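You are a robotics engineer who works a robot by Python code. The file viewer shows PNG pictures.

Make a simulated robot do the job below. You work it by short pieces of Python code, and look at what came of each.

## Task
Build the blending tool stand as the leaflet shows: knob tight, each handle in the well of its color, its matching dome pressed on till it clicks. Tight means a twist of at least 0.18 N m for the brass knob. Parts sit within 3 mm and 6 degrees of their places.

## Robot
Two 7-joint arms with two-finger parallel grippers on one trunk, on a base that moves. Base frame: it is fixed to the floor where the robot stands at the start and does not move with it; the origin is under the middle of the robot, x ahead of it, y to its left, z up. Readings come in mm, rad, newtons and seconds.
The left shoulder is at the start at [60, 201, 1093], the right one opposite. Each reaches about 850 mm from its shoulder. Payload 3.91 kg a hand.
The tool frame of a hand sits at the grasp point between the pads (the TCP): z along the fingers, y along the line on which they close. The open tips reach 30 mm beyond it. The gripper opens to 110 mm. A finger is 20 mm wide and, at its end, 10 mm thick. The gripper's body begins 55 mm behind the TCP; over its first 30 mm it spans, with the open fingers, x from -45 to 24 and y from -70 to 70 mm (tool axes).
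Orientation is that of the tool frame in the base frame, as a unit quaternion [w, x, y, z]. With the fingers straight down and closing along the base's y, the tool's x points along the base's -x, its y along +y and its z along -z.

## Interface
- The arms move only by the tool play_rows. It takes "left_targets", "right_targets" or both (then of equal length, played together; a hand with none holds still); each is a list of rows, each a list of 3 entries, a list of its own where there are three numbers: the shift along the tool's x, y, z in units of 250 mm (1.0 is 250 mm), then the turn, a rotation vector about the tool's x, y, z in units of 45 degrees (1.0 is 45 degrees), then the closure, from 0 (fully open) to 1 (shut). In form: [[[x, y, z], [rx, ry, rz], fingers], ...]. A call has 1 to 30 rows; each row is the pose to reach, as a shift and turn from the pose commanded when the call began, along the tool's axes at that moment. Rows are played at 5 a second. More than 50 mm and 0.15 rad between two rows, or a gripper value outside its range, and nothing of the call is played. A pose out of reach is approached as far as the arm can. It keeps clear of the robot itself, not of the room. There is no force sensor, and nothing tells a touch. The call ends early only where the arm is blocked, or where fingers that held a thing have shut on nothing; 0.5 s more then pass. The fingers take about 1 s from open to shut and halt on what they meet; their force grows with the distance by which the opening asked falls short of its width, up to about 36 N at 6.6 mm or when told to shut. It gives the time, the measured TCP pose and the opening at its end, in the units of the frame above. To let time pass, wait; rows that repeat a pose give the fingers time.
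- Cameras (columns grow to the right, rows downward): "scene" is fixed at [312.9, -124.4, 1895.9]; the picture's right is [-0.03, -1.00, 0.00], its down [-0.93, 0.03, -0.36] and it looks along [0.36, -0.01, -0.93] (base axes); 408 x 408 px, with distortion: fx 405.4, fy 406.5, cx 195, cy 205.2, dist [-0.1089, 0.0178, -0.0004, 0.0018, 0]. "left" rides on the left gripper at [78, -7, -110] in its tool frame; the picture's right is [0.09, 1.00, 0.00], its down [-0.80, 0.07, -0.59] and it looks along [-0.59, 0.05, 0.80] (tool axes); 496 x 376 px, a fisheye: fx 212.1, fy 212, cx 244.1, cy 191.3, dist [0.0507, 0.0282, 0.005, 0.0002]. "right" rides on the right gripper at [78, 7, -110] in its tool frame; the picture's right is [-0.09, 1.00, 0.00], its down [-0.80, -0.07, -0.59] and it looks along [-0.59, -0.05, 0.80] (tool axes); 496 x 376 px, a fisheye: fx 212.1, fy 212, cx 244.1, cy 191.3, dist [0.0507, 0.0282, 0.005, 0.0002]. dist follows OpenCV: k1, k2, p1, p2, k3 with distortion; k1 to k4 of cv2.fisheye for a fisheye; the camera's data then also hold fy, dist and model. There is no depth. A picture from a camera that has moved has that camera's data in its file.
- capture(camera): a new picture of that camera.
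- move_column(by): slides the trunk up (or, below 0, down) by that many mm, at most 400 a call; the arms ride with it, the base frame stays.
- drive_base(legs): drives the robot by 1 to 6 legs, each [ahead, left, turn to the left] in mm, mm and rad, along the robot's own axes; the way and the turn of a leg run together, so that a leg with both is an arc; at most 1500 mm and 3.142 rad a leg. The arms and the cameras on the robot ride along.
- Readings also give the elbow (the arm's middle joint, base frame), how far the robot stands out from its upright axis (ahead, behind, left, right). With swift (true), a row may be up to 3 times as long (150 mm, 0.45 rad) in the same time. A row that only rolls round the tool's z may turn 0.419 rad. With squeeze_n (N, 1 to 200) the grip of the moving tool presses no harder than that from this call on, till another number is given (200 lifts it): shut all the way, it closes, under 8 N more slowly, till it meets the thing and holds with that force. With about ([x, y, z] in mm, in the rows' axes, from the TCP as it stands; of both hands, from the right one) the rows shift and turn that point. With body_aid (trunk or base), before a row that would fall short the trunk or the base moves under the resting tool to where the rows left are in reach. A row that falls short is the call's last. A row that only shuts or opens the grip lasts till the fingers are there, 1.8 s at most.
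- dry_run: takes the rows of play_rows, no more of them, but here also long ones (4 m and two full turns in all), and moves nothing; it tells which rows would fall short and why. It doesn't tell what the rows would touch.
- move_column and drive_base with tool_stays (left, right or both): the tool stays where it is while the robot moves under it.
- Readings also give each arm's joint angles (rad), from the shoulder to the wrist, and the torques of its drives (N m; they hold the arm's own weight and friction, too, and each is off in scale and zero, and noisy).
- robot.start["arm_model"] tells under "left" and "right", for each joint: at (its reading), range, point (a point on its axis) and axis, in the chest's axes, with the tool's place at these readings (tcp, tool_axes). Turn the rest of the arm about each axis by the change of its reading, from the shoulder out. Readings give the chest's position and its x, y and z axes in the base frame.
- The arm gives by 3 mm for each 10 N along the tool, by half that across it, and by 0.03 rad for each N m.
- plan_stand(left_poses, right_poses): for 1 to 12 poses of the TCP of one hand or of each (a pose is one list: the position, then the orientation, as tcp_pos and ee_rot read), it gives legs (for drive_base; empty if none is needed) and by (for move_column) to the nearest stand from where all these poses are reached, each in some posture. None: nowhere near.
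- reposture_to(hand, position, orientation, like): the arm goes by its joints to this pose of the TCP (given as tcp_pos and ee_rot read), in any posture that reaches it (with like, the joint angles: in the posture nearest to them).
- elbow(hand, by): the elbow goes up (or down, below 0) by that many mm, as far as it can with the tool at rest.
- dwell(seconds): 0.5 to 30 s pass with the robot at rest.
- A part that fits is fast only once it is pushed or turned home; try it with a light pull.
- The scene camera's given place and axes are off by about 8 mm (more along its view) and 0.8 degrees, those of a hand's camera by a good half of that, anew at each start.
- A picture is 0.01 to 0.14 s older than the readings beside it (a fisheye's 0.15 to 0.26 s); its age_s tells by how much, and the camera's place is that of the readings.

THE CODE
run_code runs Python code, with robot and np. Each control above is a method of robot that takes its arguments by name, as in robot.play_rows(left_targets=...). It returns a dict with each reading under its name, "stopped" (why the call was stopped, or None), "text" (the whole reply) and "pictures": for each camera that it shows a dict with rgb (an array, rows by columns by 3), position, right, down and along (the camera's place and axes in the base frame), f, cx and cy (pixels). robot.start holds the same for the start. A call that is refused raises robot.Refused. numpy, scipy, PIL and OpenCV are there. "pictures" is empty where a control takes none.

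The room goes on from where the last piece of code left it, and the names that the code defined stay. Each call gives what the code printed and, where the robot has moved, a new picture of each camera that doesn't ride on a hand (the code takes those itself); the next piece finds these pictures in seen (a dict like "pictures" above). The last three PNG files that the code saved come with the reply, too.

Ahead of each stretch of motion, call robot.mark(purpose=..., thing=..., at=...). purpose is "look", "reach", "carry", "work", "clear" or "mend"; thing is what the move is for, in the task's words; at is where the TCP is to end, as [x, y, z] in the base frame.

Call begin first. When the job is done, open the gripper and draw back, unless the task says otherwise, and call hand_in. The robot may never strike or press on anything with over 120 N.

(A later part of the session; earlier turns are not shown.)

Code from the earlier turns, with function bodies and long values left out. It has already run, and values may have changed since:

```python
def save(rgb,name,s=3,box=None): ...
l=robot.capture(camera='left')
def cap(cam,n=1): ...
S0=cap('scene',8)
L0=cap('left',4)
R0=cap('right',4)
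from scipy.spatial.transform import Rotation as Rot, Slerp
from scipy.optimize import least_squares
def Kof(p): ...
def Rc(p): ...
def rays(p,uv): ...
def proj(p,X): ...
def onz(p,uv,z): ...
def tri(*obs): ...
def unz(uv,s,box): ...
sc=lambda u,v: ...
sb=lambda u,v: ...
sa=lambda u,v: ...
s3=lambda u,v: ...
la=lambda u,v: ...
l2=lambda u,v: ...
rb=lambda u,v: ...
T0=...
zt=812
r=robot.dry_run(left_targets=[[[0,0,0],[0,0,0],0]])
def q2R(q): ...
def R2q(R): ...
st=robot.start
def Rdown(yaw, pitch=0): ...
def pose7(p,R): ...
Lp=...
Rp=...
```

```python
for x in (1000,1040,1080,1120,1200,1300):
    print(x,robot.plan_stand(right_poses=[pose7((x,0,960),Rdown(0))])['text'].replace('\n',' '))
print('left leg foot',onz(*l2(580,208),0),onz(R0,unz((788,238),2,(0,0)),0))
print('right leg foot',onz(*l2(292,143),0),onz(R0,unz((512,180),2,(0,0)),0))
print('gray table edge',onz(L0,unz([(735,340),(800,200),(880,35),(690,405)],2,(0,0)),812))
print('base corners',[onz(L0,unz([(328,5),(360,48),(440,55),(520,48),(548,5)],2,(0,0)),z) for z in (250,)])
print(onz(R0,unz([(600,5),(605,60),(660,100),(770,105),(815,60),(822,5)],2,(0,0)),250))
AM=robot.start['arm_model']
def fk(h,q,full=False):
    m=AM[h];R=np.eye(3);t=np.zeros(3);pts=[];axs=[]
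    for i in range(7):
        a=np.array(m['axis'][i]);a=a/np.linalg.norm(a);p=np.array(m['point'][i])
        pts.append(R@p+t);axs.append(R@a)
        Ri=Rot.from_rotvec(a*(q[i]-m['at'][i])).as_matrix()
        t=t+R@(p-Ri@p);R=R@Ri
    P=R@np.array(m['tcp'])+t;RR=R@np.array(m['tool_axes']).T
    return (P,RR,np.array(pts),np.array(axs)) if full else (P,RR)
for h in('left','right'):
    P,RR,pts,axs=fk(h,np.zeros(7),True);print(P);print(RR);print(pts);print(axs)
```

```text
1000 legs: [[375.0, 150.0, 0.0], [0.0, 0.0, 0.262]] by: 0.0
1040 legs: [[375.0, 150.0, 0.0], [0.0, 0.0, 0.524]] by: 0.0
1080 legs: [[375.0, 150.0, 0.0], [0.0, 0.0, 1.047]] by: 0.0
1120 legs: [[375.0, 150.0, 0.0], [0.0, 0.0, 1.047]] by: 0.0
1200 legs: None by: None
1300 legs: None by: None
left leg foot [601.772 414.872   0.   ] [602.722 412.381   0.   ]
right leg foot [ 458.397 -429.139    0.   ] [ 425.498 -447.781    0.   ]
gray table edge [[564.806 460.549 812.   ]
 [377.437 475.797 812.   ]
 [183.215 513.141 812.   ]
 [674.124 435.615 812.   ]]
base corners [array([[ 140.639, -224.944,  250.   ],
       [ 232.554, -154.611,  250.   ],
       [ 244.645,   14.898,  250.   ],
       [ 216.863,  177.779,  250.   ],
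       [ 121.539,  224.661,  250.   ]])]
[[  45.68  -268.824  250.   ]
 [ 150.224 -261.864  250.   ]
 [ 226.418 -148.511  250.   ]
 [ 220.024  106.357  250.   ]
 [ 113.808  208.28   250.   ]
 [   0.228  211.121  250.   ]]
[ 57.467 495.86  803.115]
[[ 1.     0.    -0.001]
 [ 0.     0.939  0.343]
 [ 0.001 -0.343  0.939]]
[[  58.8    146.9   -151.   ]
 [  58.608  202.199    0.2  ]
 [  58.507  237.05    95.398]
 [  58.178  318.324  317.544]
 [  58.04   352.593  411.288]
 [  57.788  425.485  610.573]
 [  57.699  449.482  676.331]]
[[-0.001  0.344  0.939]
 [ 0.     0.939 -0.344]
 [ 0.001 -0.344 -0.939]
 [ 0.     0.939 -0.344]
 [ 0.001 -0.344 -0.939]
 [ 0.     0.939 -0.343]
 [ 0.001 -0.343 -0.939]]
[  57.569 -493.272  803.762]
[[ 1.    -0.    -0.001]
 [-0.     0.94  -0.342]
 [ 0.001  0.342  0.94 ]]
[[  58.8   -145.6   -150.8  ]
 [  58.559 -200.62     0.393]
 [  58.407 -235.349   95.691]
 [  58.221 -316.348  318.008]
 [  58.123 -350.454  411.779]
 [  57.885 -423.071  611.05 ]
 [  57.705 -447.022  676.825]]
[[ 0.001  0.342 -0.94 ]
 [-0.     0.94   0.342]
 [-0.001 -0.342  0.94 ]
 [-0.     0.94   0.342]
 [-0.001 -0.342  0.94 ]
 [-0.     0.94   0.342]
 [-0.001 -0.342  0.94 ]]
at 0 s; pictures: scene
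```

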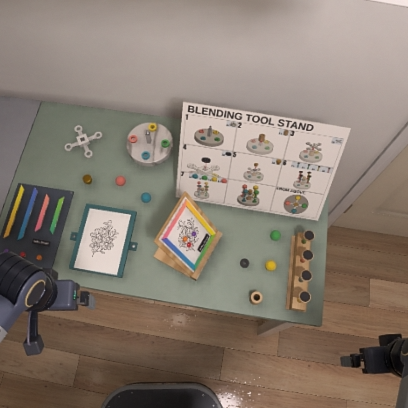

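```python
import pickle
PICS={}; LOG=[]
last=dict(robot.start)
def keep(r):
    global last
    last={**last,**{k:v for k,v in r.items() if k!='pictures'}}; LOG.append({k:v for k,v in r.items() if k not in('pictures',)}); return r
def snap(name,cam,n=4):
    ps=[robot.capture(camera=cam)['pictures'][cam] for i in range(n)]
    p=dict(ps[-1]); p['rgbf']=np.mean([q['rgb'].astype(np.float32) for q in ps],0); p['rgb']=np.clip(p['rgbf']+.5,0,255).astype(np.uint8)
    p['cam']=cam
    if cam!='scene':
        p['tcp']=np.array(last[cam+'_tcp_pos']);p['R']=q2R(last[cam+'_ee_rot']);p['w']=last[cam+'_gripper_width'];p['q']=last[cam+'_joint angles']
        if 'CMD' in globals(): p['cmd']=(CMD[cam][0].copy(),CMD[cam][1].copy())
    PICS[name]=p; return p
for n_,P,h in(('L0',L0,'left'),('R0',R0,'right')):
    P['cam']=h;P['tcp']=np.array(st[h+'_tcp_pos']);P['R']=q2R(st[h+'_ee_rot']);P['w']=110;P['q']=st[h+'_joint angles'];PICS[n_]=P
S0['cam']='scene';PICS['S0']=S0
robot.mark(purpose='reach',thing='wooden spacer of the blending tool stand',at=[577,-403,1046])
r=keep(robot.drive_base(legs=[[356,180,-0.19]]))
print(r['text'])
L1=snap('L1','left');R1=snap('R1','right');S1=snap('S1','scene')
for P in(L1,R1):
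    print(P['R'].T@(P['position']-P['tcp'])); print((P['R'].T@Rc(P)).T)
save(L1['rgb'],'a.png',3);save(R1['rgb'],'b.png',3);save(S1['rgb'],'c.png',3)
```

```text
time: 2.9
left_tcp_pos: [817.2, 190.8, 1128.1]
left_ee_rot: [-0.001, 0.096, 0.995, 0.001]
left_gripper_width: 109.8
left_joint angles: [-0.393, 0.314, -0.009, 1.644, -0.332, 1.333, 0.487]
left_joint torques: [-3.61, -11.85, 0.91, -5.06, -0.04, -0.05, -0.04]
left_elbow: [577.5, 384.5, 1407.5]
right_tcp_pos: [576.9, -403.8, 1046.3]
right_ee_rot: [-0.001, 0.097, 0.995, 0.001]
right_gripper_width: 110.0
right_joint angles: [0.745, 0.094, 0.003, 1.754, -0.291, 1.072, -0.63]
right_joint torques: [-2.4, -9.7, 1.77, -5.73, 0.05, 0.05, 0.07]
right_elbow: [390.5, -198.5, 1401.7]
trunk travel left (down, up): [-537.0, 53.0]
robot x, y, heading: [372.6, 144.2, -0.193]
stands out: [477.0, 287.0, 343.0, 569.0]
chest position: [374.8, 143.2, 1092.1]
chest axes: [[0.9812, -0.1929, -0.0015], [0.1929, 0.9812, 0.0007], [0.0013, -0.0009, 1.0]]
[  80.954   -5.435 -110.933]
[[ 0.086  0.996  0.   ]
 [-0.802  0.069 -0.594]
 [-0.592  0.051  0.805]]
[  75.881    7.016 -109.622]
[[-0.089  0.996  0.001]
 [-0.801 -0.071 -0.594]
 [-0.592 -0.054  0.804]]
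at 3 s; pictures: scene, a.png, b.png, c.png
```

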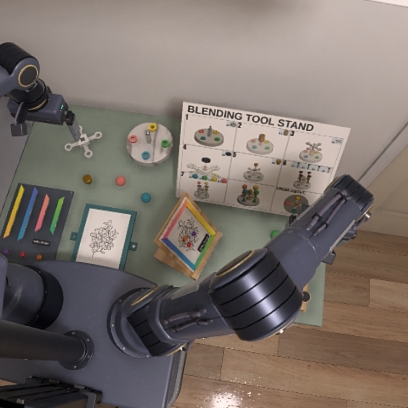

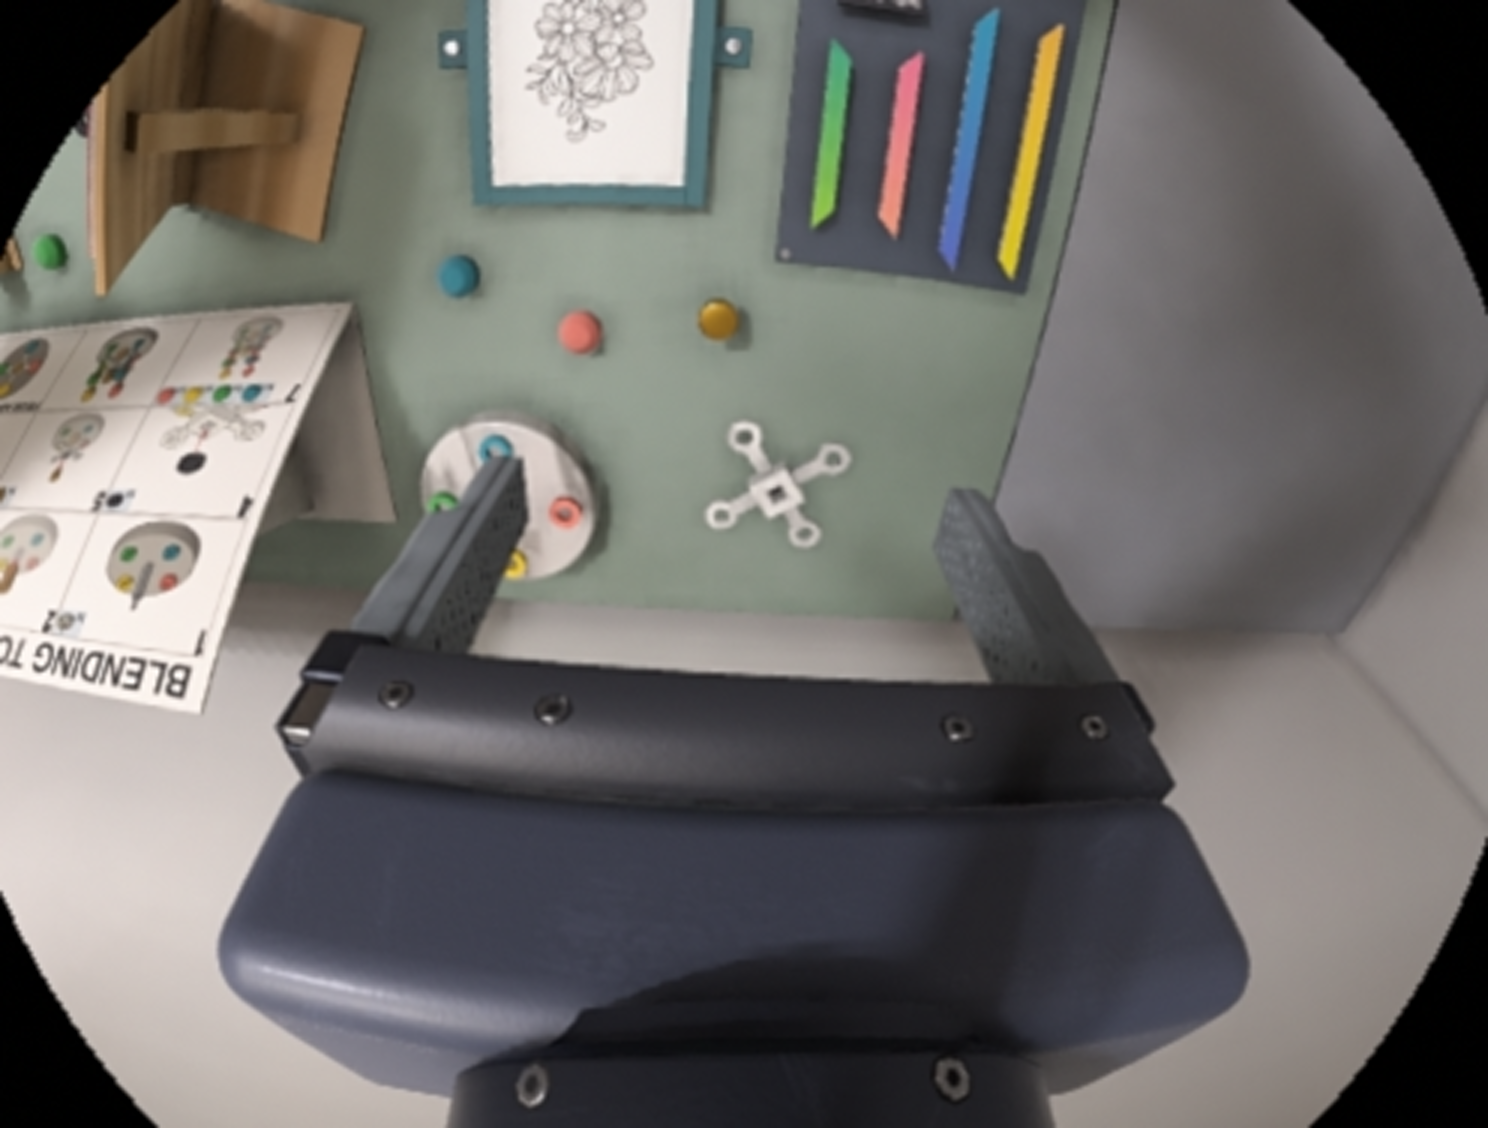

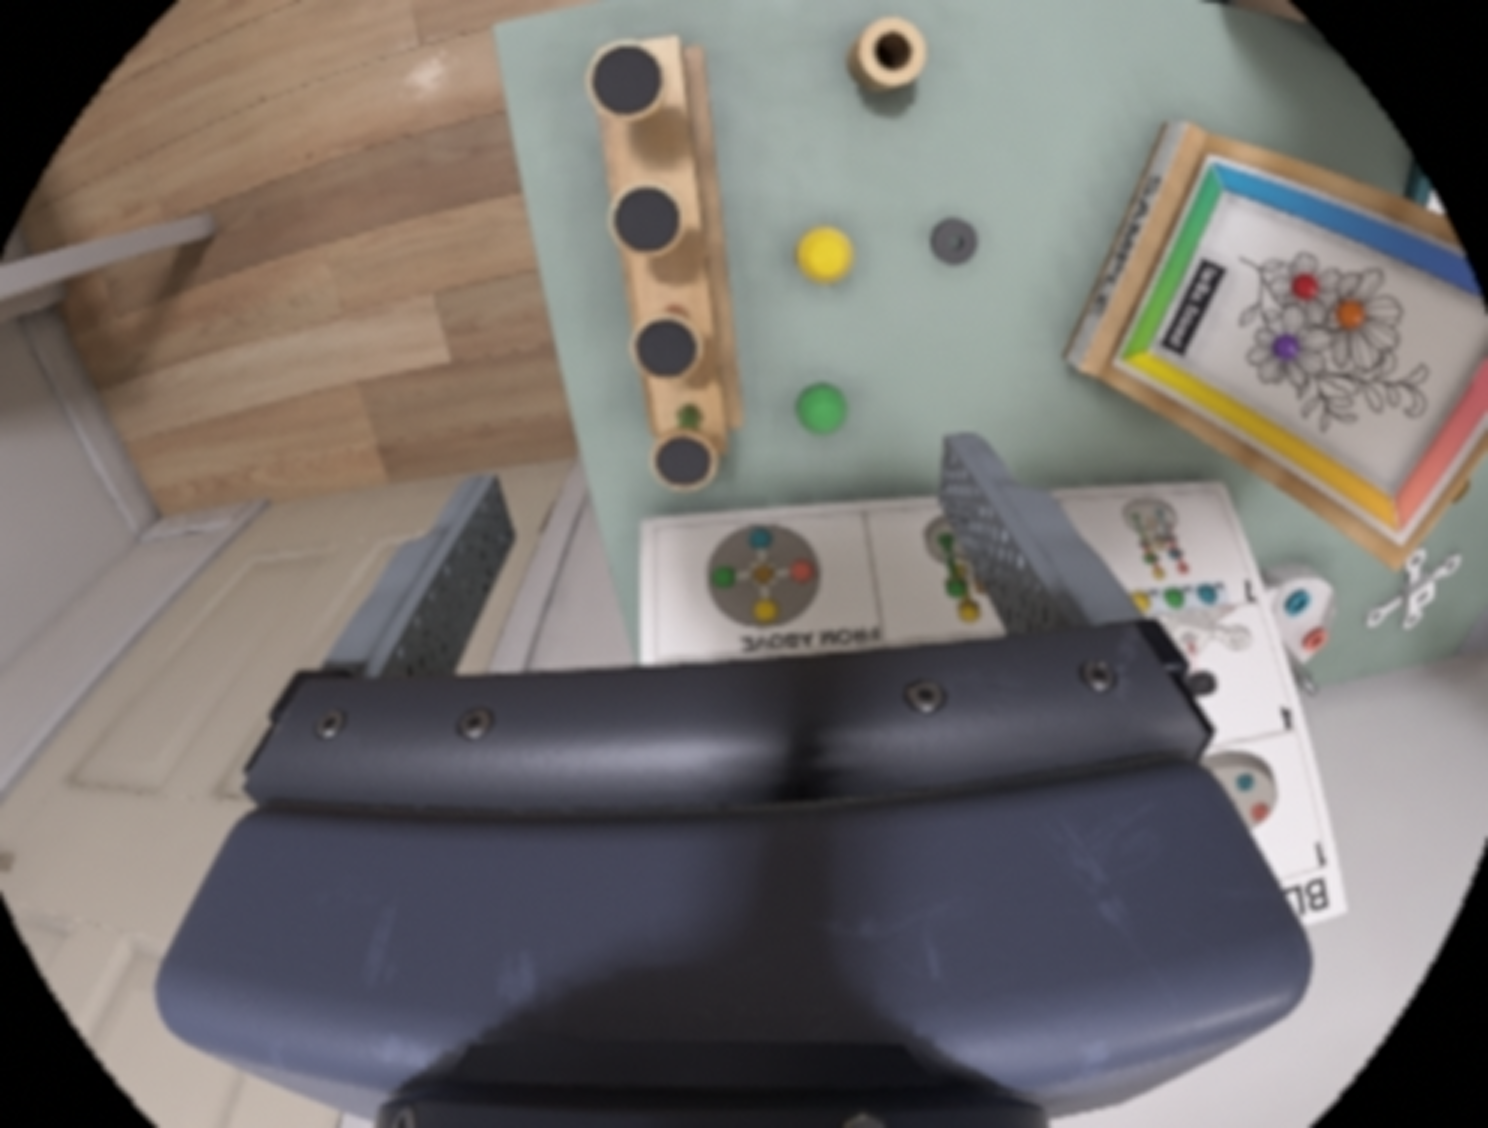

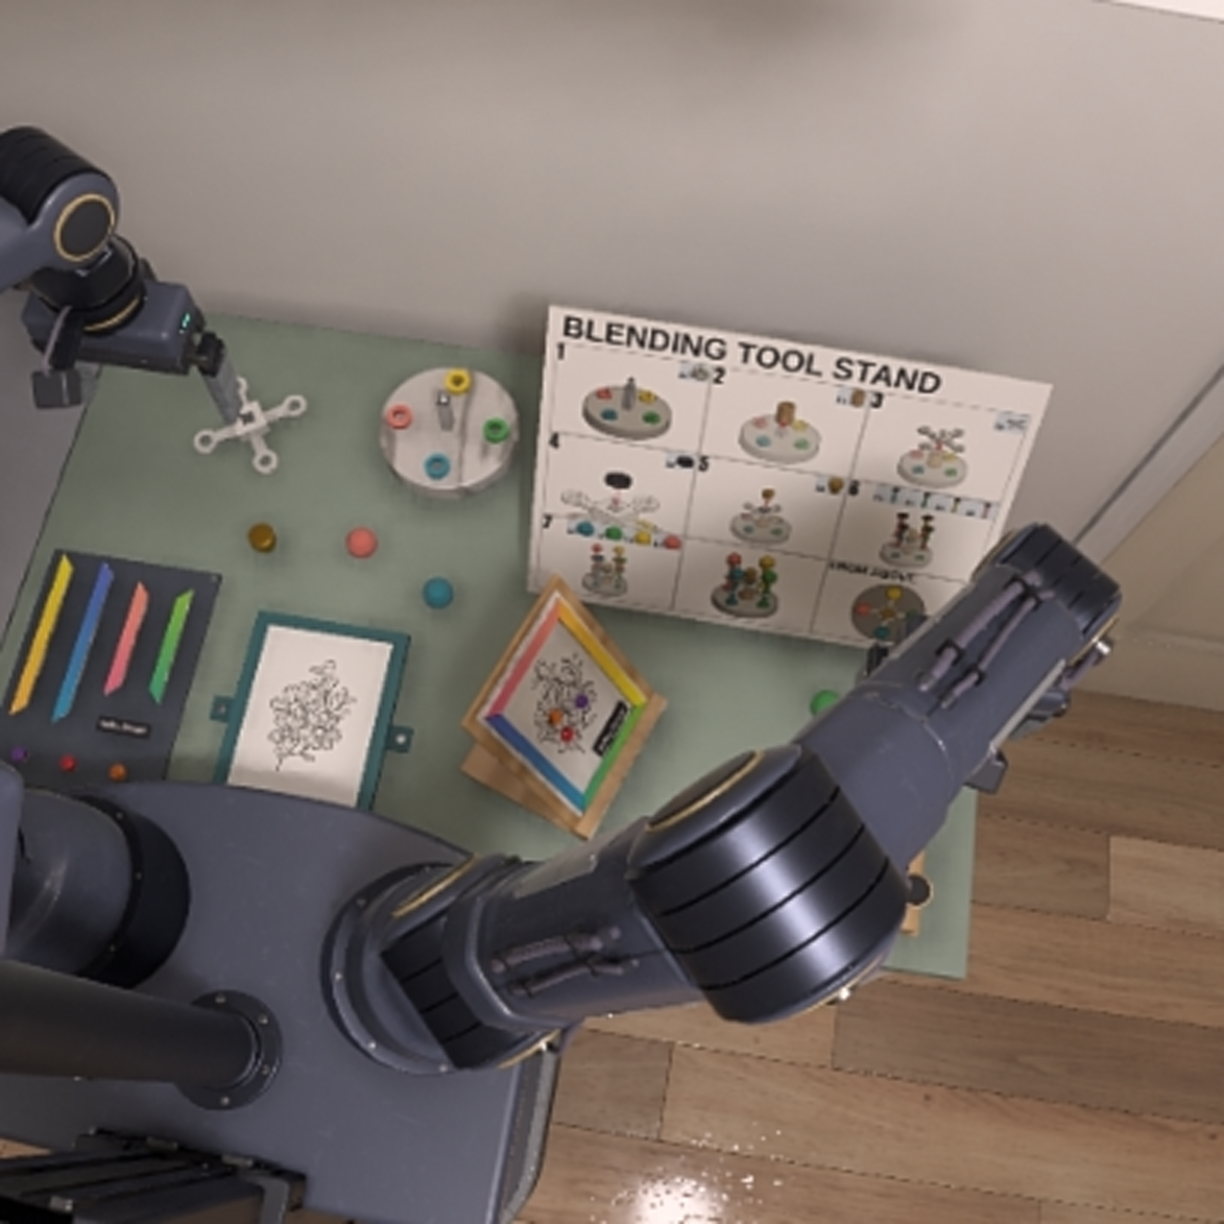

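```python
save(L1['rgb'],'a.png',8,(125,75,300,205))
save(R1['rgb'],'b.png',7,(155,0,345,180))
save(R1['rgb'],'c.png',7,(346,35,496,240))
```

```text
at 3 s; pictures: a.png, b.png, c.png
```

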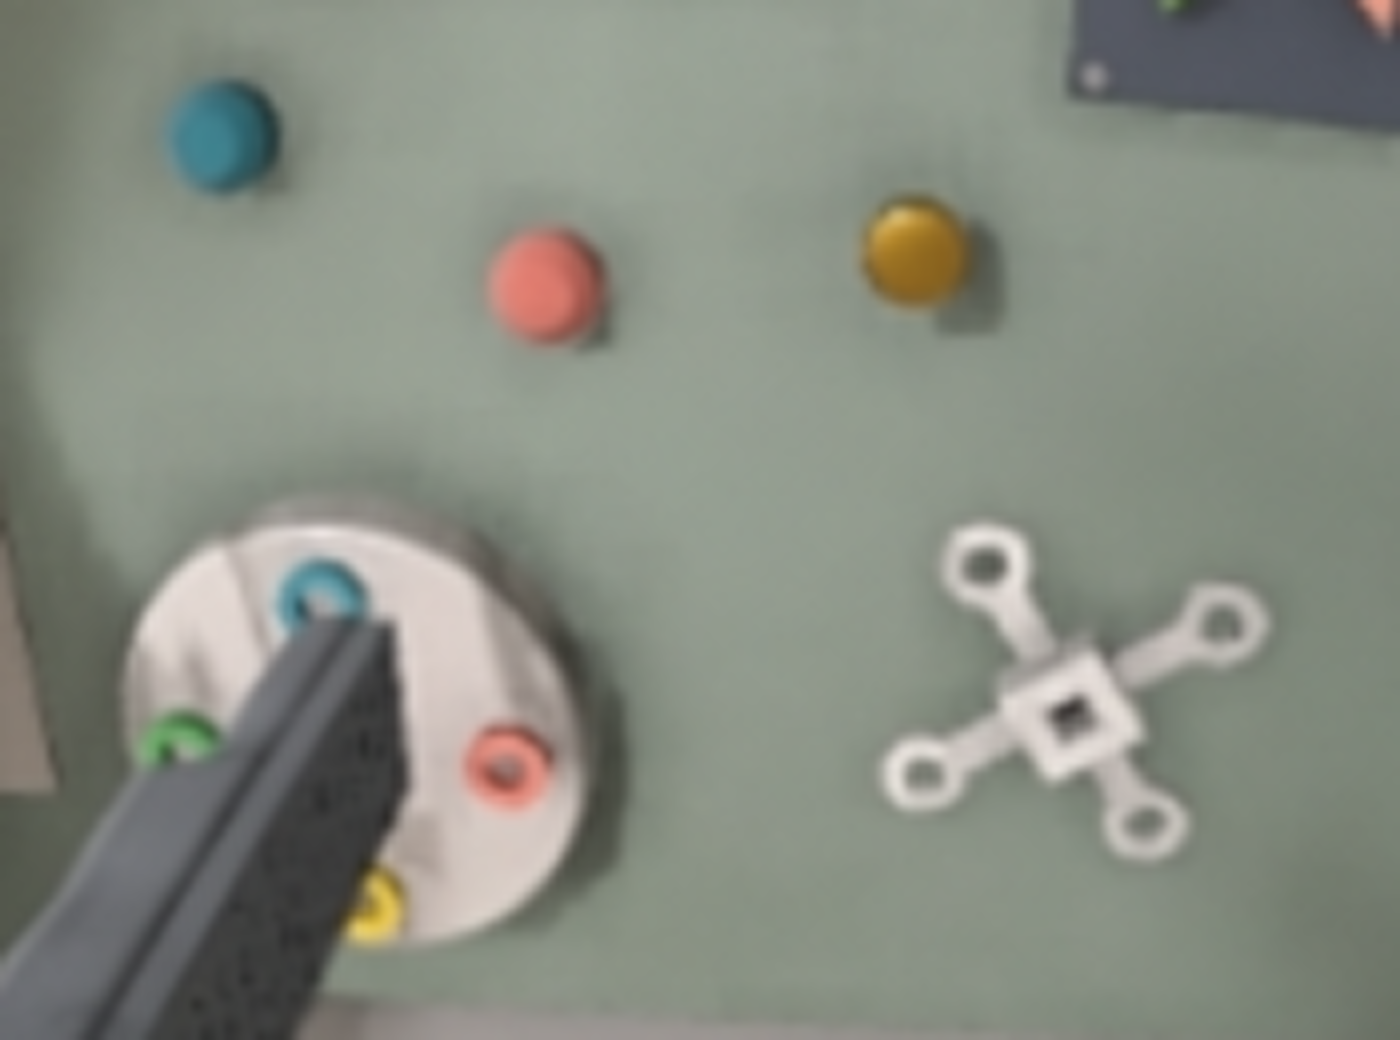

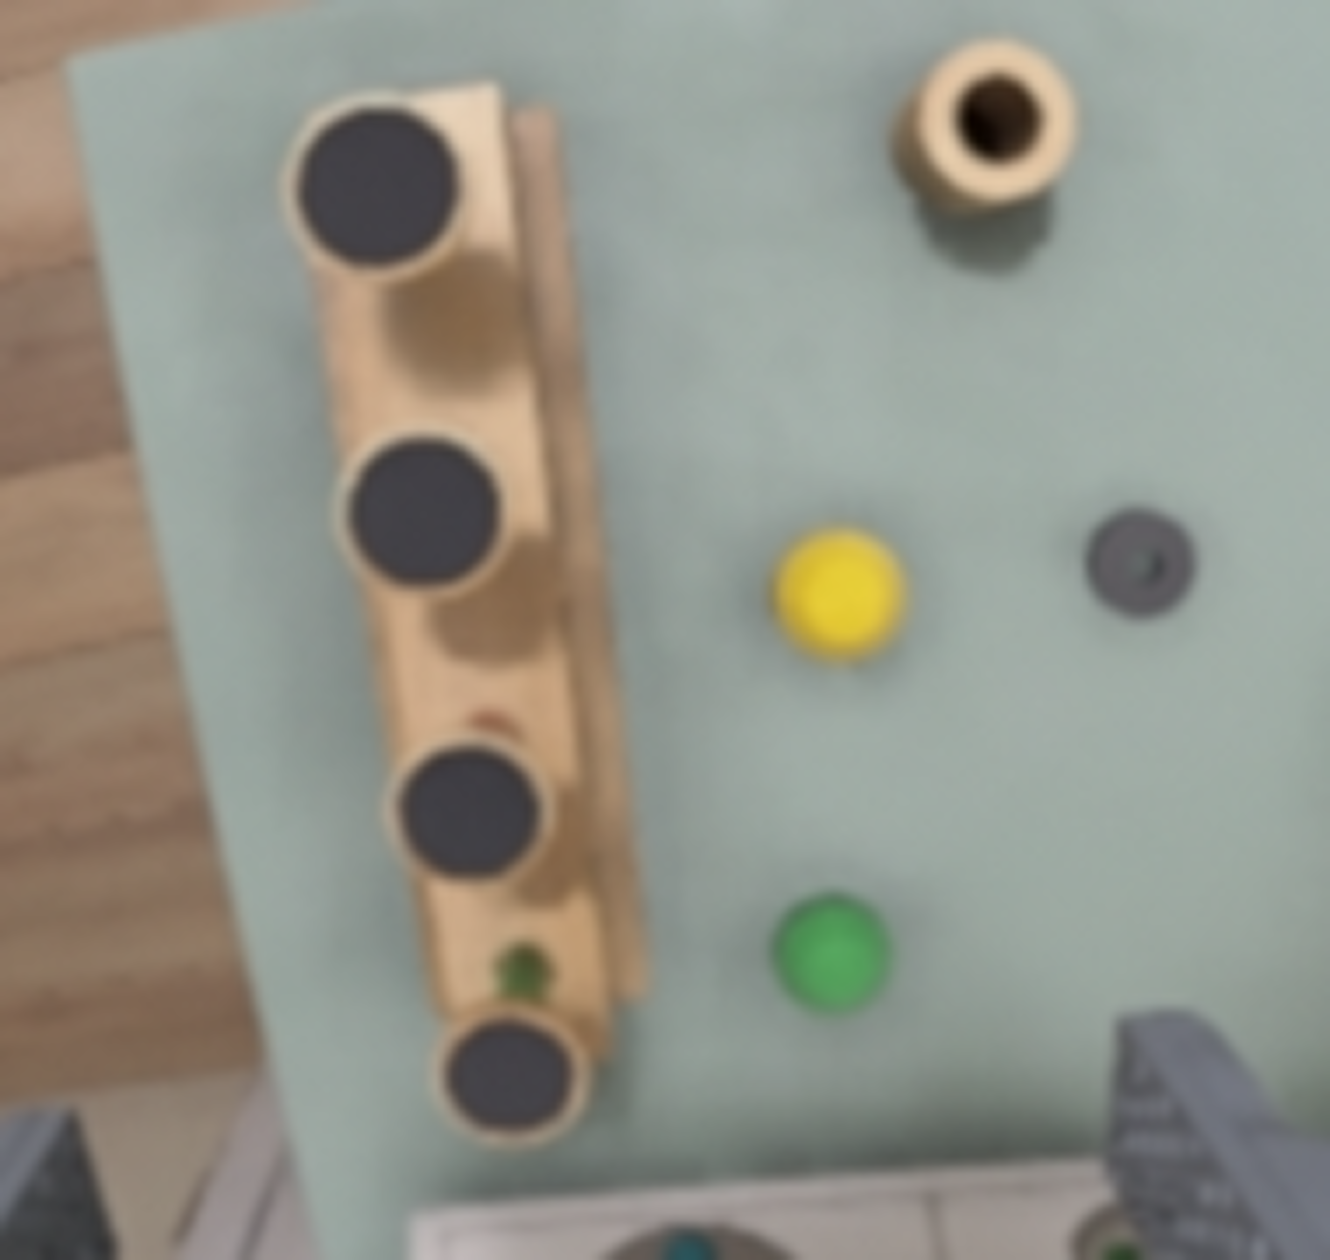

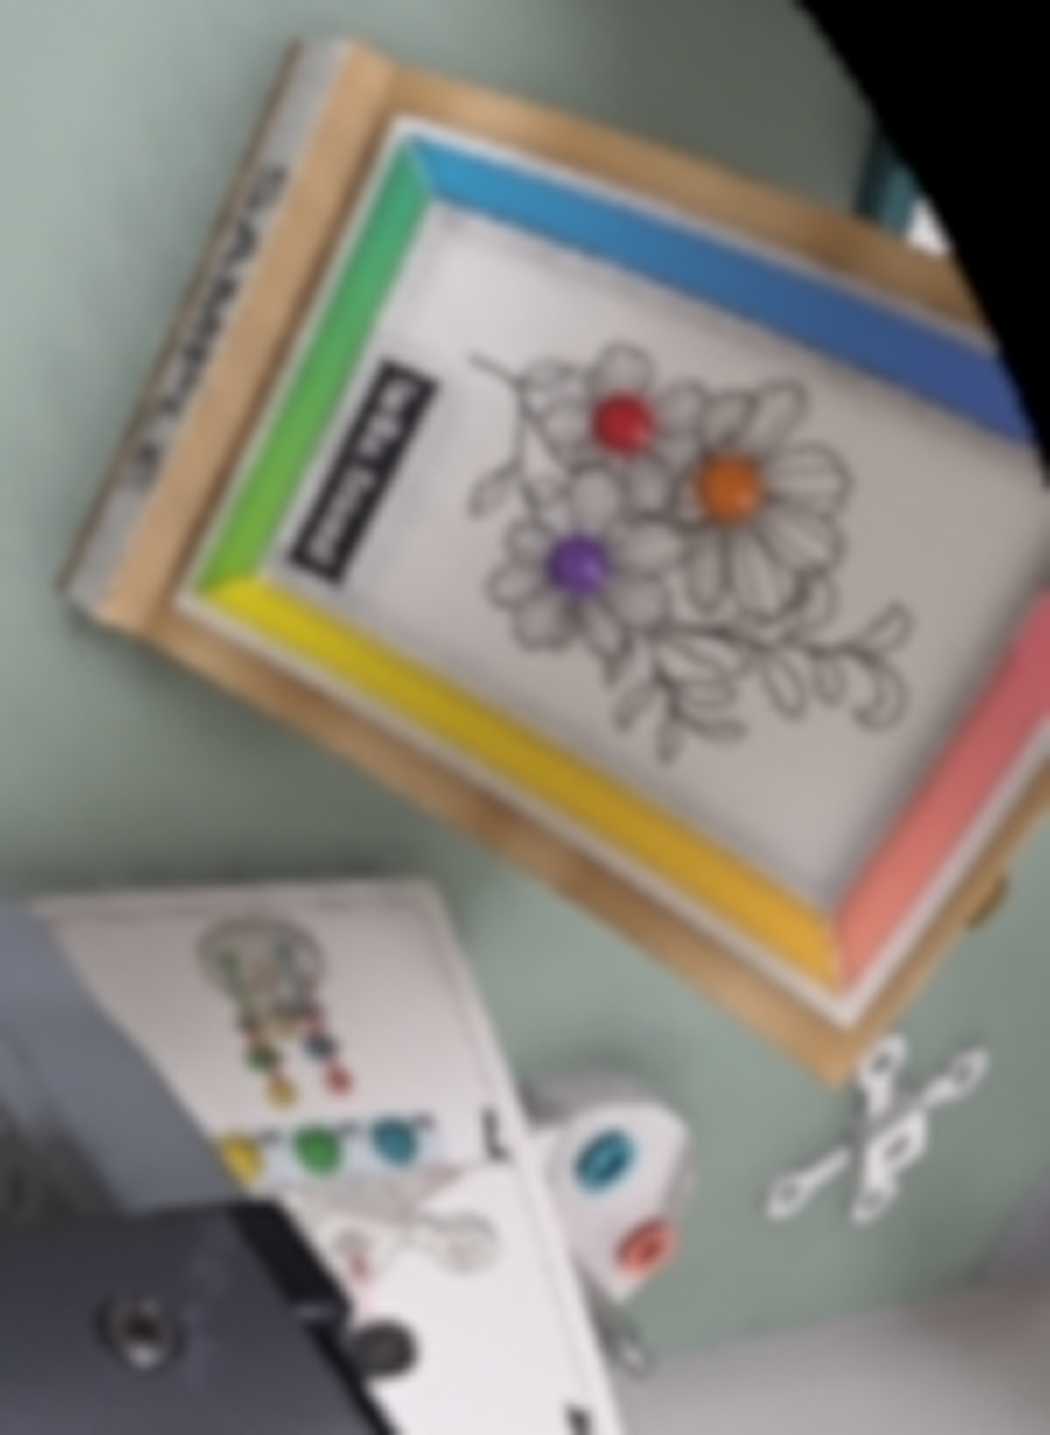

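```python
OBS={}  # name -> {pic:(uv,sigma)}
def nm(P): return [k for k,v in PICS.items() if v is P][0]
def add(pic,s,box,d,sig=0.4):
    for k,uv in d.items(): OBS.setdefault(k,{})[pic]=(unz(uv[:2],s,box),uv[2] if len(uv)>2 else sig)
for k,v in T0.items():
    for P,uv in v: OBS.setdefault(k,{})[nm(P)]=(uv,0.8 if k in('yhb','corner','easelL','bdome','leafTR') else 0.35)
add('S0',10,(58,112),dict(cross=(245,272),knob=(292,667),rdome=(625,688),wy=(946,151),wr=(752,267),wg=(1073,312),wb=(877,431),c1=(204,166),c2=(404,230),c3=(304,416),c4=(106,349),rivet=(135,806),stud=(897,198,1.0)),.3)
add('S0',7,(170,95),dict(leafBL=(42,715,.6),leafTL=(93,47,.6),fy=(896,718),fr=(822,757),fg=(940,775),fb=(868,812),fw=(253,456),f1b=(231,303),f1g=(330,310),f7g=(241,579)),.3)
add('S0',3,(0,0),dict(easelT=(557,574)),.8)
add('L0',8,(0,85),dict(fy=(436,1015),fr=(510,970),fg=(414,942),fb=(485,900)),.3)
add('L1',8,(125,75),dict(bdome=(222,136),rdome=(547,286),knob=(916,253),cross=(1072,714),c3=(986,565),c4=(1223,623),c1=(1145,823),c2=(923,772),wr=(508,769),wb=(321,603,.6),rivet=(1094,76)),.3)
add('L1',3,(0,0),dict(tab1=(451,47),tab2=(733,46),leafBL=(352,304,.7),leafTL=(202,713,.7),gdome=(49,251),fw=(191,463),f1b=(172,552),f1g=(128,553),f7g=(221,393)),.4)
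add('R1',7,(155,0),dict(yh=(377,186),bh=(424,512),rh=(469,812),gh=(510,1075),spacer=(999,119),ydome=(840,594),gdome=(832,954),washer=(1141,562),corner=(68,62,.6),leafBR=(412,1212,.6)),.3)
add('R1',7,(346,35),dict(redpin=(624,425),orpin=(729,489),purpin=(578,565),leafBL=(432,882,.6),easelT=(838,1090,.8),wb=(606,1163),wr=(648,1250),cross=(900,1152),c2=(790,1196),c3=(881,1061),c4=(962,1072),c1=(872,1200),stud=(641,1365,1.)),.4)
add('R1',3,(0,0),dict(fy=(765,610),fr=(803,572),fg=(723,577),fb=(761,538),leafTL=(1347,912,.8),f1b=(1245,782),f7g=(1174,598)),.4)
PRED={}
# fingertip corners (tool frame), from start pictures
TIPS={'left':[([10,-55,30],unz((418,62),5,(90,140))),([-10,-55,30],unz((432,165),5,(90,140))),([10,55,30],unz((1130,120),5,(90,140))),([-10,55,30],unz((1105,210),5,(90,140)))],
'right':[([10,-55,30],unz((382,95),4,(70,135))),([-10,-55,30],unz((408,172),4,(70,135))),([10,55,30],unz((983,42),4,(70,135))),([-10,55,30],unz((973,125),4,(70,135)))]}
CAL={c:np.zeros(6) for c in('scene','left','right')}; PN={}
def corr(p,d):
    R=Rc(p);q=dict(p);q['position']=p['position']+R@d[:3];R2=R@Rot.from_rotvec(d[3:]).as_matrix()
    q['right'],q['down'],q['along']=R2.T;return q
def C(name):
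    p=PICS[name];return corr(p,CAL[p['cam']]+PN.get(name,0))
def mount_given(h):
    ps=[p for p in PICS.values() if p['cam']==h]
    t=np.mean([p['R'].T@(p['position']-p['tcp']) for p in ps],0);R=Rot.from_matrix([p['R'].T@Rc(p) for p in ps]).mean().as_matrix()
    q={k:ps[0][k] for k in('f','fy','cx','cy','dist','model')};q['position']=t;q['right'],q['down'],q['along']=R.T;return q
PT={}
def BA(verbose=True):
    names=[k for k,v in OBS.items() if len(v)>1];pics=sorted({p for k in names for p in OBS[k]});hp=[p for p in pics if PICS[p]['cam']!='scene']
    for k in names:
        if k not in PT: PT[k]=tri(*[(C(p),o[0]) for p,o in OBS[k].items()])[0]
    cams=['scene','left','right'];sc_=np.array([1,1,1,1e-3,1e-3,1e-3])
    x0=np.r_[np.concatenate([CAL[c]/sc_ for c in cams]),np.zeros(6*len(hp)),np.concatenate([PT[k] for k in names])]
    idx={p:[i for i,k in enumerate(names) if p in OBS[k]] for p in pics}
    def f(x,det=False):
        cal={c:x[6*i:6*i+6]*sc_ for i,c in enumerate(cams)};pn={p:x[18+6*i:24+6*i]*sc_ for i,p in enumerate(hp)};X=x[18+6*len(hp):].reshape(-1,3)
        res=[x[:6]/[6,6,10,10,10,10],x[6:18]/np.tile([3.5,3.5,5,6,6,6],2),x[18:18+6*len(hp)]/np.tile([.5,.5,.5,1,1,1],len(hp))]
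        for p in pics:
            q=corr(PICS[p],cal[PICS[p]['cam']]+pn.get(p,0));ii=idx[p]
            e=proj(q,X[ii])-np.array([OBS[names[i]][p][0] for i in ii]);s=np.array([OBS[names[i]][p][1] for i in ii])
            res.append((e/s[:,None]).ravel())
            if det: print(p,'rms',np.sqrt((e**2).mean()).round(2),[(names[i],e[j].round(1)) for j,i in enumerate(ii) if np.abs(e[j]).max()>2*s[j]])
        if det: return cal,pn,X
        return np.concatenate(res)
    s=least_squares(f,x0,loss='soft_l1',f_scale=1.5);cal,pn,X=f(s.x,True)
    sd=np.sqrt(np.diag(np.linalg.inv(s.jac.T@s.jac)))
    CAL.update(cal);PN.update(pn)
    for i,k in enumerate(names): PT[k]=X[i]
    for i,c in enumerate(cams): print(c,(CAL[c]/sc_).round(1),'sd',sd[6*i:6*i+6].round(1))
    if verbose:
        for k in names: print(k,PT[k].round(1),end='; ')
BA()
print()
for h in('left','right'):
    m=corr(mount_given(h),CAL[h]);print(h,m['position'],[(proj(m,X)[0]-uv).round(1) for X,uv in TIPS[h]])
    s=least_squares(lambda o:np.concatenate([proj(m,np.array(X)*[o[3],1,1]+o[:3])[0]-uv for X,uv in TIPS[h]]),[0,0,0,1]);print(s.x,s.fun)
```

```text
L0 rms 0.17 []
L1 rms 0.12 []
R0 rms 0.16 []
R1 rms 0.14 []
S0 rms 0.17 []
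scene [ -1.7  -2.9  -5.6   6.7   5.4 -12.7] sd [3.9 3.8 4.1 3.3 3.8 2.7]
left [-1.2 -1.2 -2.   6.7 -3.1  3.9] sd [2.9 2.7 3.7 3.4 3.8 3. ]
right [ 0.9 -0.   2.6  0.7  4.5  1.8] sd [2.3 2.5 3.5 3.  3.5 3. ]
spacer [ 474.1 -297.   832.8]; washer [ 573.8 -275.3  799.7]; ydome [ 564.7 -347.   805. ]; gdome [ 652.  -368.5  802.9]; yh [ 464.1 -409.4  889. ]; bh [ 517.4 -419.3  888.8]; rh [ 570.5 -429.   889.1]; gh [ 623.8 -438.9  888.4]; yhb [ 463.3 -410.1  834.4]; corner [ 399.4 -473.1  796.2]; bdome [775.    3.4 801. ]; leafBR [ 694.2 -496.4  803. ]; leafTR [ 843.5 -525.6 1061.1]; redpin [ 602.9 -122.3  892. ]; orpin [ 611.8 -112.   913.3]; purpin [ 630.8 -135.2  896.6]; easelL [588.  -39.2 979.9]; tab1 [627.2  34.8 799.4]; tab2 [659.6 208.6 796.5]; orange2 [594.1 297.6 812.7]; cross [969.6 206.9 812.9]; knob [832.1 179.2 816. ]; rdome [830.7  81.5 800.9]; wr [959.9  45.4 826.8]; wb [902.    5.  825.9]; c1 [1017.3  227.2  799.3]; c2 [991.4 161.1 800.2]; c3 [926.1 187.2 799.3]; c4 [951.8 253.1 798.1]; rivet [795.  227.7 799.8]; stud [948.5  -5.1 882.5]; leafBL [775.  -84.9 802.2]; leafTL [ 923.6 -111.1 1061. ]; fy [ 741.4 -428.8  863.8]; fr [ 734.4 -402.5  842.9]; fg [ 725.5 -450.2  842.4]; fb [ 717.7 -423.8  822.1]; fw [ 830.7 -171.4  924.7]; f1b [ 865.4 -161.9  981. ]; f1g [ 859.5 -198.9  984.2]; f7g [ 801.4 -167.9  875. ]; easelT [ 714.3 -115.6  981.2]; 
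left [  82.626   -7.288 -111.459] [array([0.5, 2.5]), array([-0. ,  4.1]), array([0.3, 1.3]), array([-1. ,  4.3])]
[ 2.469 -0.156  0.666  0.884] [ 0.369  0.559 -0.403 -0.189  0.266 -0.554 -0.233  0.177]
right [  74.103    7.069 -107.404] [array([ 3. , -1.6]), array([3.3, 1.3]), array([ 1.8, -0.7]), array([2. , 2.3])]
[ 1.208 -1.969 -1.241  0.866] [ 0.163 -0.416 -0.25  -0.279 -0.262  0.319  0.313  0.367]
at 3 s; pictures: none, as the robot has not moved
```

```python
CMD={h:[np.array(last[h+'_tcp_pos']),q2R(last[h+'_ee_rot']),110.] for h in('left','right')}
def plan(h,wps,v=45.,w=0.135,blend=60.,n=None,nmin=2):
    # wps: (pos,R,width) with None = unchanged; returns list of (pos,R,width)
    P=[CMD[h][0]];Rs=[CMD[h][1]];W=[CMD[h][2]]
    for p,R,wd in wps:
        P.append(P[-1] if p is None else np.array(p,float));Rs.append(Rs[-1] if R is None else R);W.append(W[-1] if wd is None else wd)
    P=np.array(P);m=len(P);sl=Slerp(np.arange(m),Rot.from_matrix(Rs));N=np.c_[P,np.arange(m)]
    bl=np.broadcast_to(blend,(max(m-2,1),))
    pts=[N[0]]
    for i in range(1,m):
        if i<m-1:
            la_=np.linalg.norm(P[i]-P[i-1])+1e-9;lb=np.linalg.norm(P[i+1]-P[i])+1e-9
            a=N[i]+(N[i-1]-N[i])*min(bl[i-1]/la_,.5 if i>1 else .95);b=N[i]+(N[i+1]-N[i])*min(bl[i-1]/lb,.5 if i<m-2 else .95)
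            s0=pts[-1];pts+=[s0+(a-s0)*t for t in np.linspace(0,1,30)[1:]];pts+=[(1-t)**2*a+2*t*(1-t)*N[i]+t*t*b for t in np.linspace(0,1,30)[1:]]
        else:
            s0=pts[-1];pts+=[s0+(N[i]-s0)*t for t in np.linspace(0,1,30)[1:]]
    pts=np.array(pts);pts[:,3]=np.clip(pts[:,3],0,m-1);RR=sl(pts[:,3])
    vv=np.broadcast_to(v,(m-1,));vs=vv[np.minimum(((pts[1:,3]+pts[:-1,3])/2).astype(int),m-2)]
    ds=np.maximum(np.linalg.norm(np.diff(pts[:,:3],axis=0),axis=1)/vs,(RR[:-1].inv()*RR[1:]).magnitude()/w)+1e-7
    s=np.r_[0,np.cumsum(ds)];L=s[-1]
    k=max(nmin,int(np.ceil(L+2))) if n is None else n
    ta=min(2.,k/2);t=np.arange(1,k+1.);vm=L/(k-ta)
    u=np.where(t<ta,vm*t*t/(2*ta),np.where(t>k-ta,L-vm*(k-t)**2/(2*ta),vm*(t-ta/2)))
    Q=np.c_[[np.interp(u,s,pts[:,j]) for j in range(4)]].T
    return [(q[:3],sl(min(q[3],m-1)).as_matrix(),float(np.interp(q[3],np.arange(m),W))) for q in Q]
def torows(h,tr):
    p0,R0_,_=CMD[h]
    return [[(R0_.T@(p-p0)/250).tolist(),(Rot.from_matrix(R0_.T@R).as_rotvec()/(np.pi/4)).tolist(),float(np.clip(1-wd/110,0,1))] for p,R,wd in tr]
def show(hs):
    for h in hs:
        p=np.array(last[h+'_tcp_pos']);e=Rot.from_matrix(q2R(last[h+'_ee_rot'])@CMD[h][1].T).as_rotvec()
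        print(h,'cmd',CMD[h][0].round(1),'meas-cmd',(p-CMD[h][0]).round(1),'rot',(e*1000).round(0),'w',last[h+'_gripper_width'],'\n   q',last[h+'_joint angles'],'\n   tau',last[h+'_joint torques'],'elbow',last[h+'_elbow'],'trunk',last['trunk travel left (down, up)'],'t',last['time'])
def play(dry=False,**kw):
    trs={h:kw.pop(h) for h in('left','right') if h in kw};n=max(len(t) for t in trs.values())
    trs={h:list(t)+[t[-1]]*(n-len(t)) for h,t in trs.items()}
    if dry:
        print('dry',n,robot.dry_run(**{h+'_targets':torows(h,t[:30] if n<=30 else t[::-1][::2][::-1]) for h,t in trs.items()})['text']);return
    for i in range(0,n,30):
        r=keep(robot.play_rows(**{h+'_targets':torows(h,t[i:i+30]) for h,t in trs.items()},**kw))
        for h,t in trs.items(): e=t[i:i+30][-1];CMD[h]=[np.array(e[0]),e[1],e[2]]
        LOG[-1]['cmd']={h:[CMD[h][0].copy(),CMD[h][1].copy(),CMD[h][2]] for h in CMD}
        if r['stopped']: print('STOPPED',r['stopped'],r['text']);break
    show(trs);return r
def hold(h,wd,n=1): return [(CMD[h][0].copy(),CMD[h][1].copy(),wd)]*n
tr=plan('right',[((474,-297,960),Rdown(-30),75),((474,-297,905),Rdown(-35),62)],blend=50)
play(right=tr,dry=True)
play(right=plan('right',[((474,-297,960),Rdown(-30),75),((474,-297,838),Rdown(-35),62),((500,-280,1050),None,None),((948,-5,1050),Rdown(-11),None),((948,-5,860),None,None)]),dry=True)
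robot.mark(purpose='reach',thing='wooden spacer',at=[474,-297,840])
r=play(right=tr);print(r['text'],r['pictures'].keys())
R2=snap('R2','right');print(R2['R'].T@(R2['position']-R2['tcp']));save(R2['rgb'],'a.png',3)
```

```text
dry 7 every row is in reach
dry 27 every row is in reach
right cmd [ 474. -297.  905.] meas-cmd [-2.3  0.   0.4] rot [1. 4. 5.] w 61.4 
   q [0.86, 0.113, -0.155, 2.37, -0.442, 0.398, -0.213] 
   tau [-1.08, -7.9, 0.7, -2.1, 0.16, -0.04, 0.02] elbow [390.2, -208.1, 1399.1] trunk [-537.0, 53.0] t 5.5
time: 5.5
left_tcp_pos: [816.9, 190.9, 1128.1]
left_ee_rot: [-0.001, 0.096, 0.995, 0.001]
left_gripper_width: 109.8
left_joint angles: [-0.393, 0.314, -0.009, 1.644, -0.332, 1.333, 0.487]
left_joint torques: [-3.52, -12.16, 0.89, -4.91, -0.01, -0.04, -0.06]
left_elbow: [577.5, 384.5, 1407.5]
right_tcp_pos: [471.7, -297.0, 905.4]
right_ee_rot: [-0.002, 0.298, 0.954, 0.0]
right_gripper_width: 61.4
right_joint angles: [0.86, 0.113, -0.155, 2.37, -0.442, 0.398, -0.213]
right_joint torques: [-1.08, -7.9, 0.7, -2.1, 0.16, -0.04, 0.02]
right_elbow: [390.2, -208.1, 1399.1]
right joints allow a turn about the tool's z of: [4.712, -2.967]
trunk travel left (down, up): [-537.0, 53.0]
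robot x, y, heading: [372.5, 144.2, -0.193]
stands out: [476.0, 287.0, 344.0, 475.0]
chest position: [374.3, 143.3, 1092.1]
chest axes: [[0.9812, -0.1929, -0.0011], [0.1929, 0.9812, 0.0006], [0.001, -0.0008, 1.0]] dict_keys([])
[  75.825    8.478 -109.021]
at 6 s; pictures: scene, a.png
```

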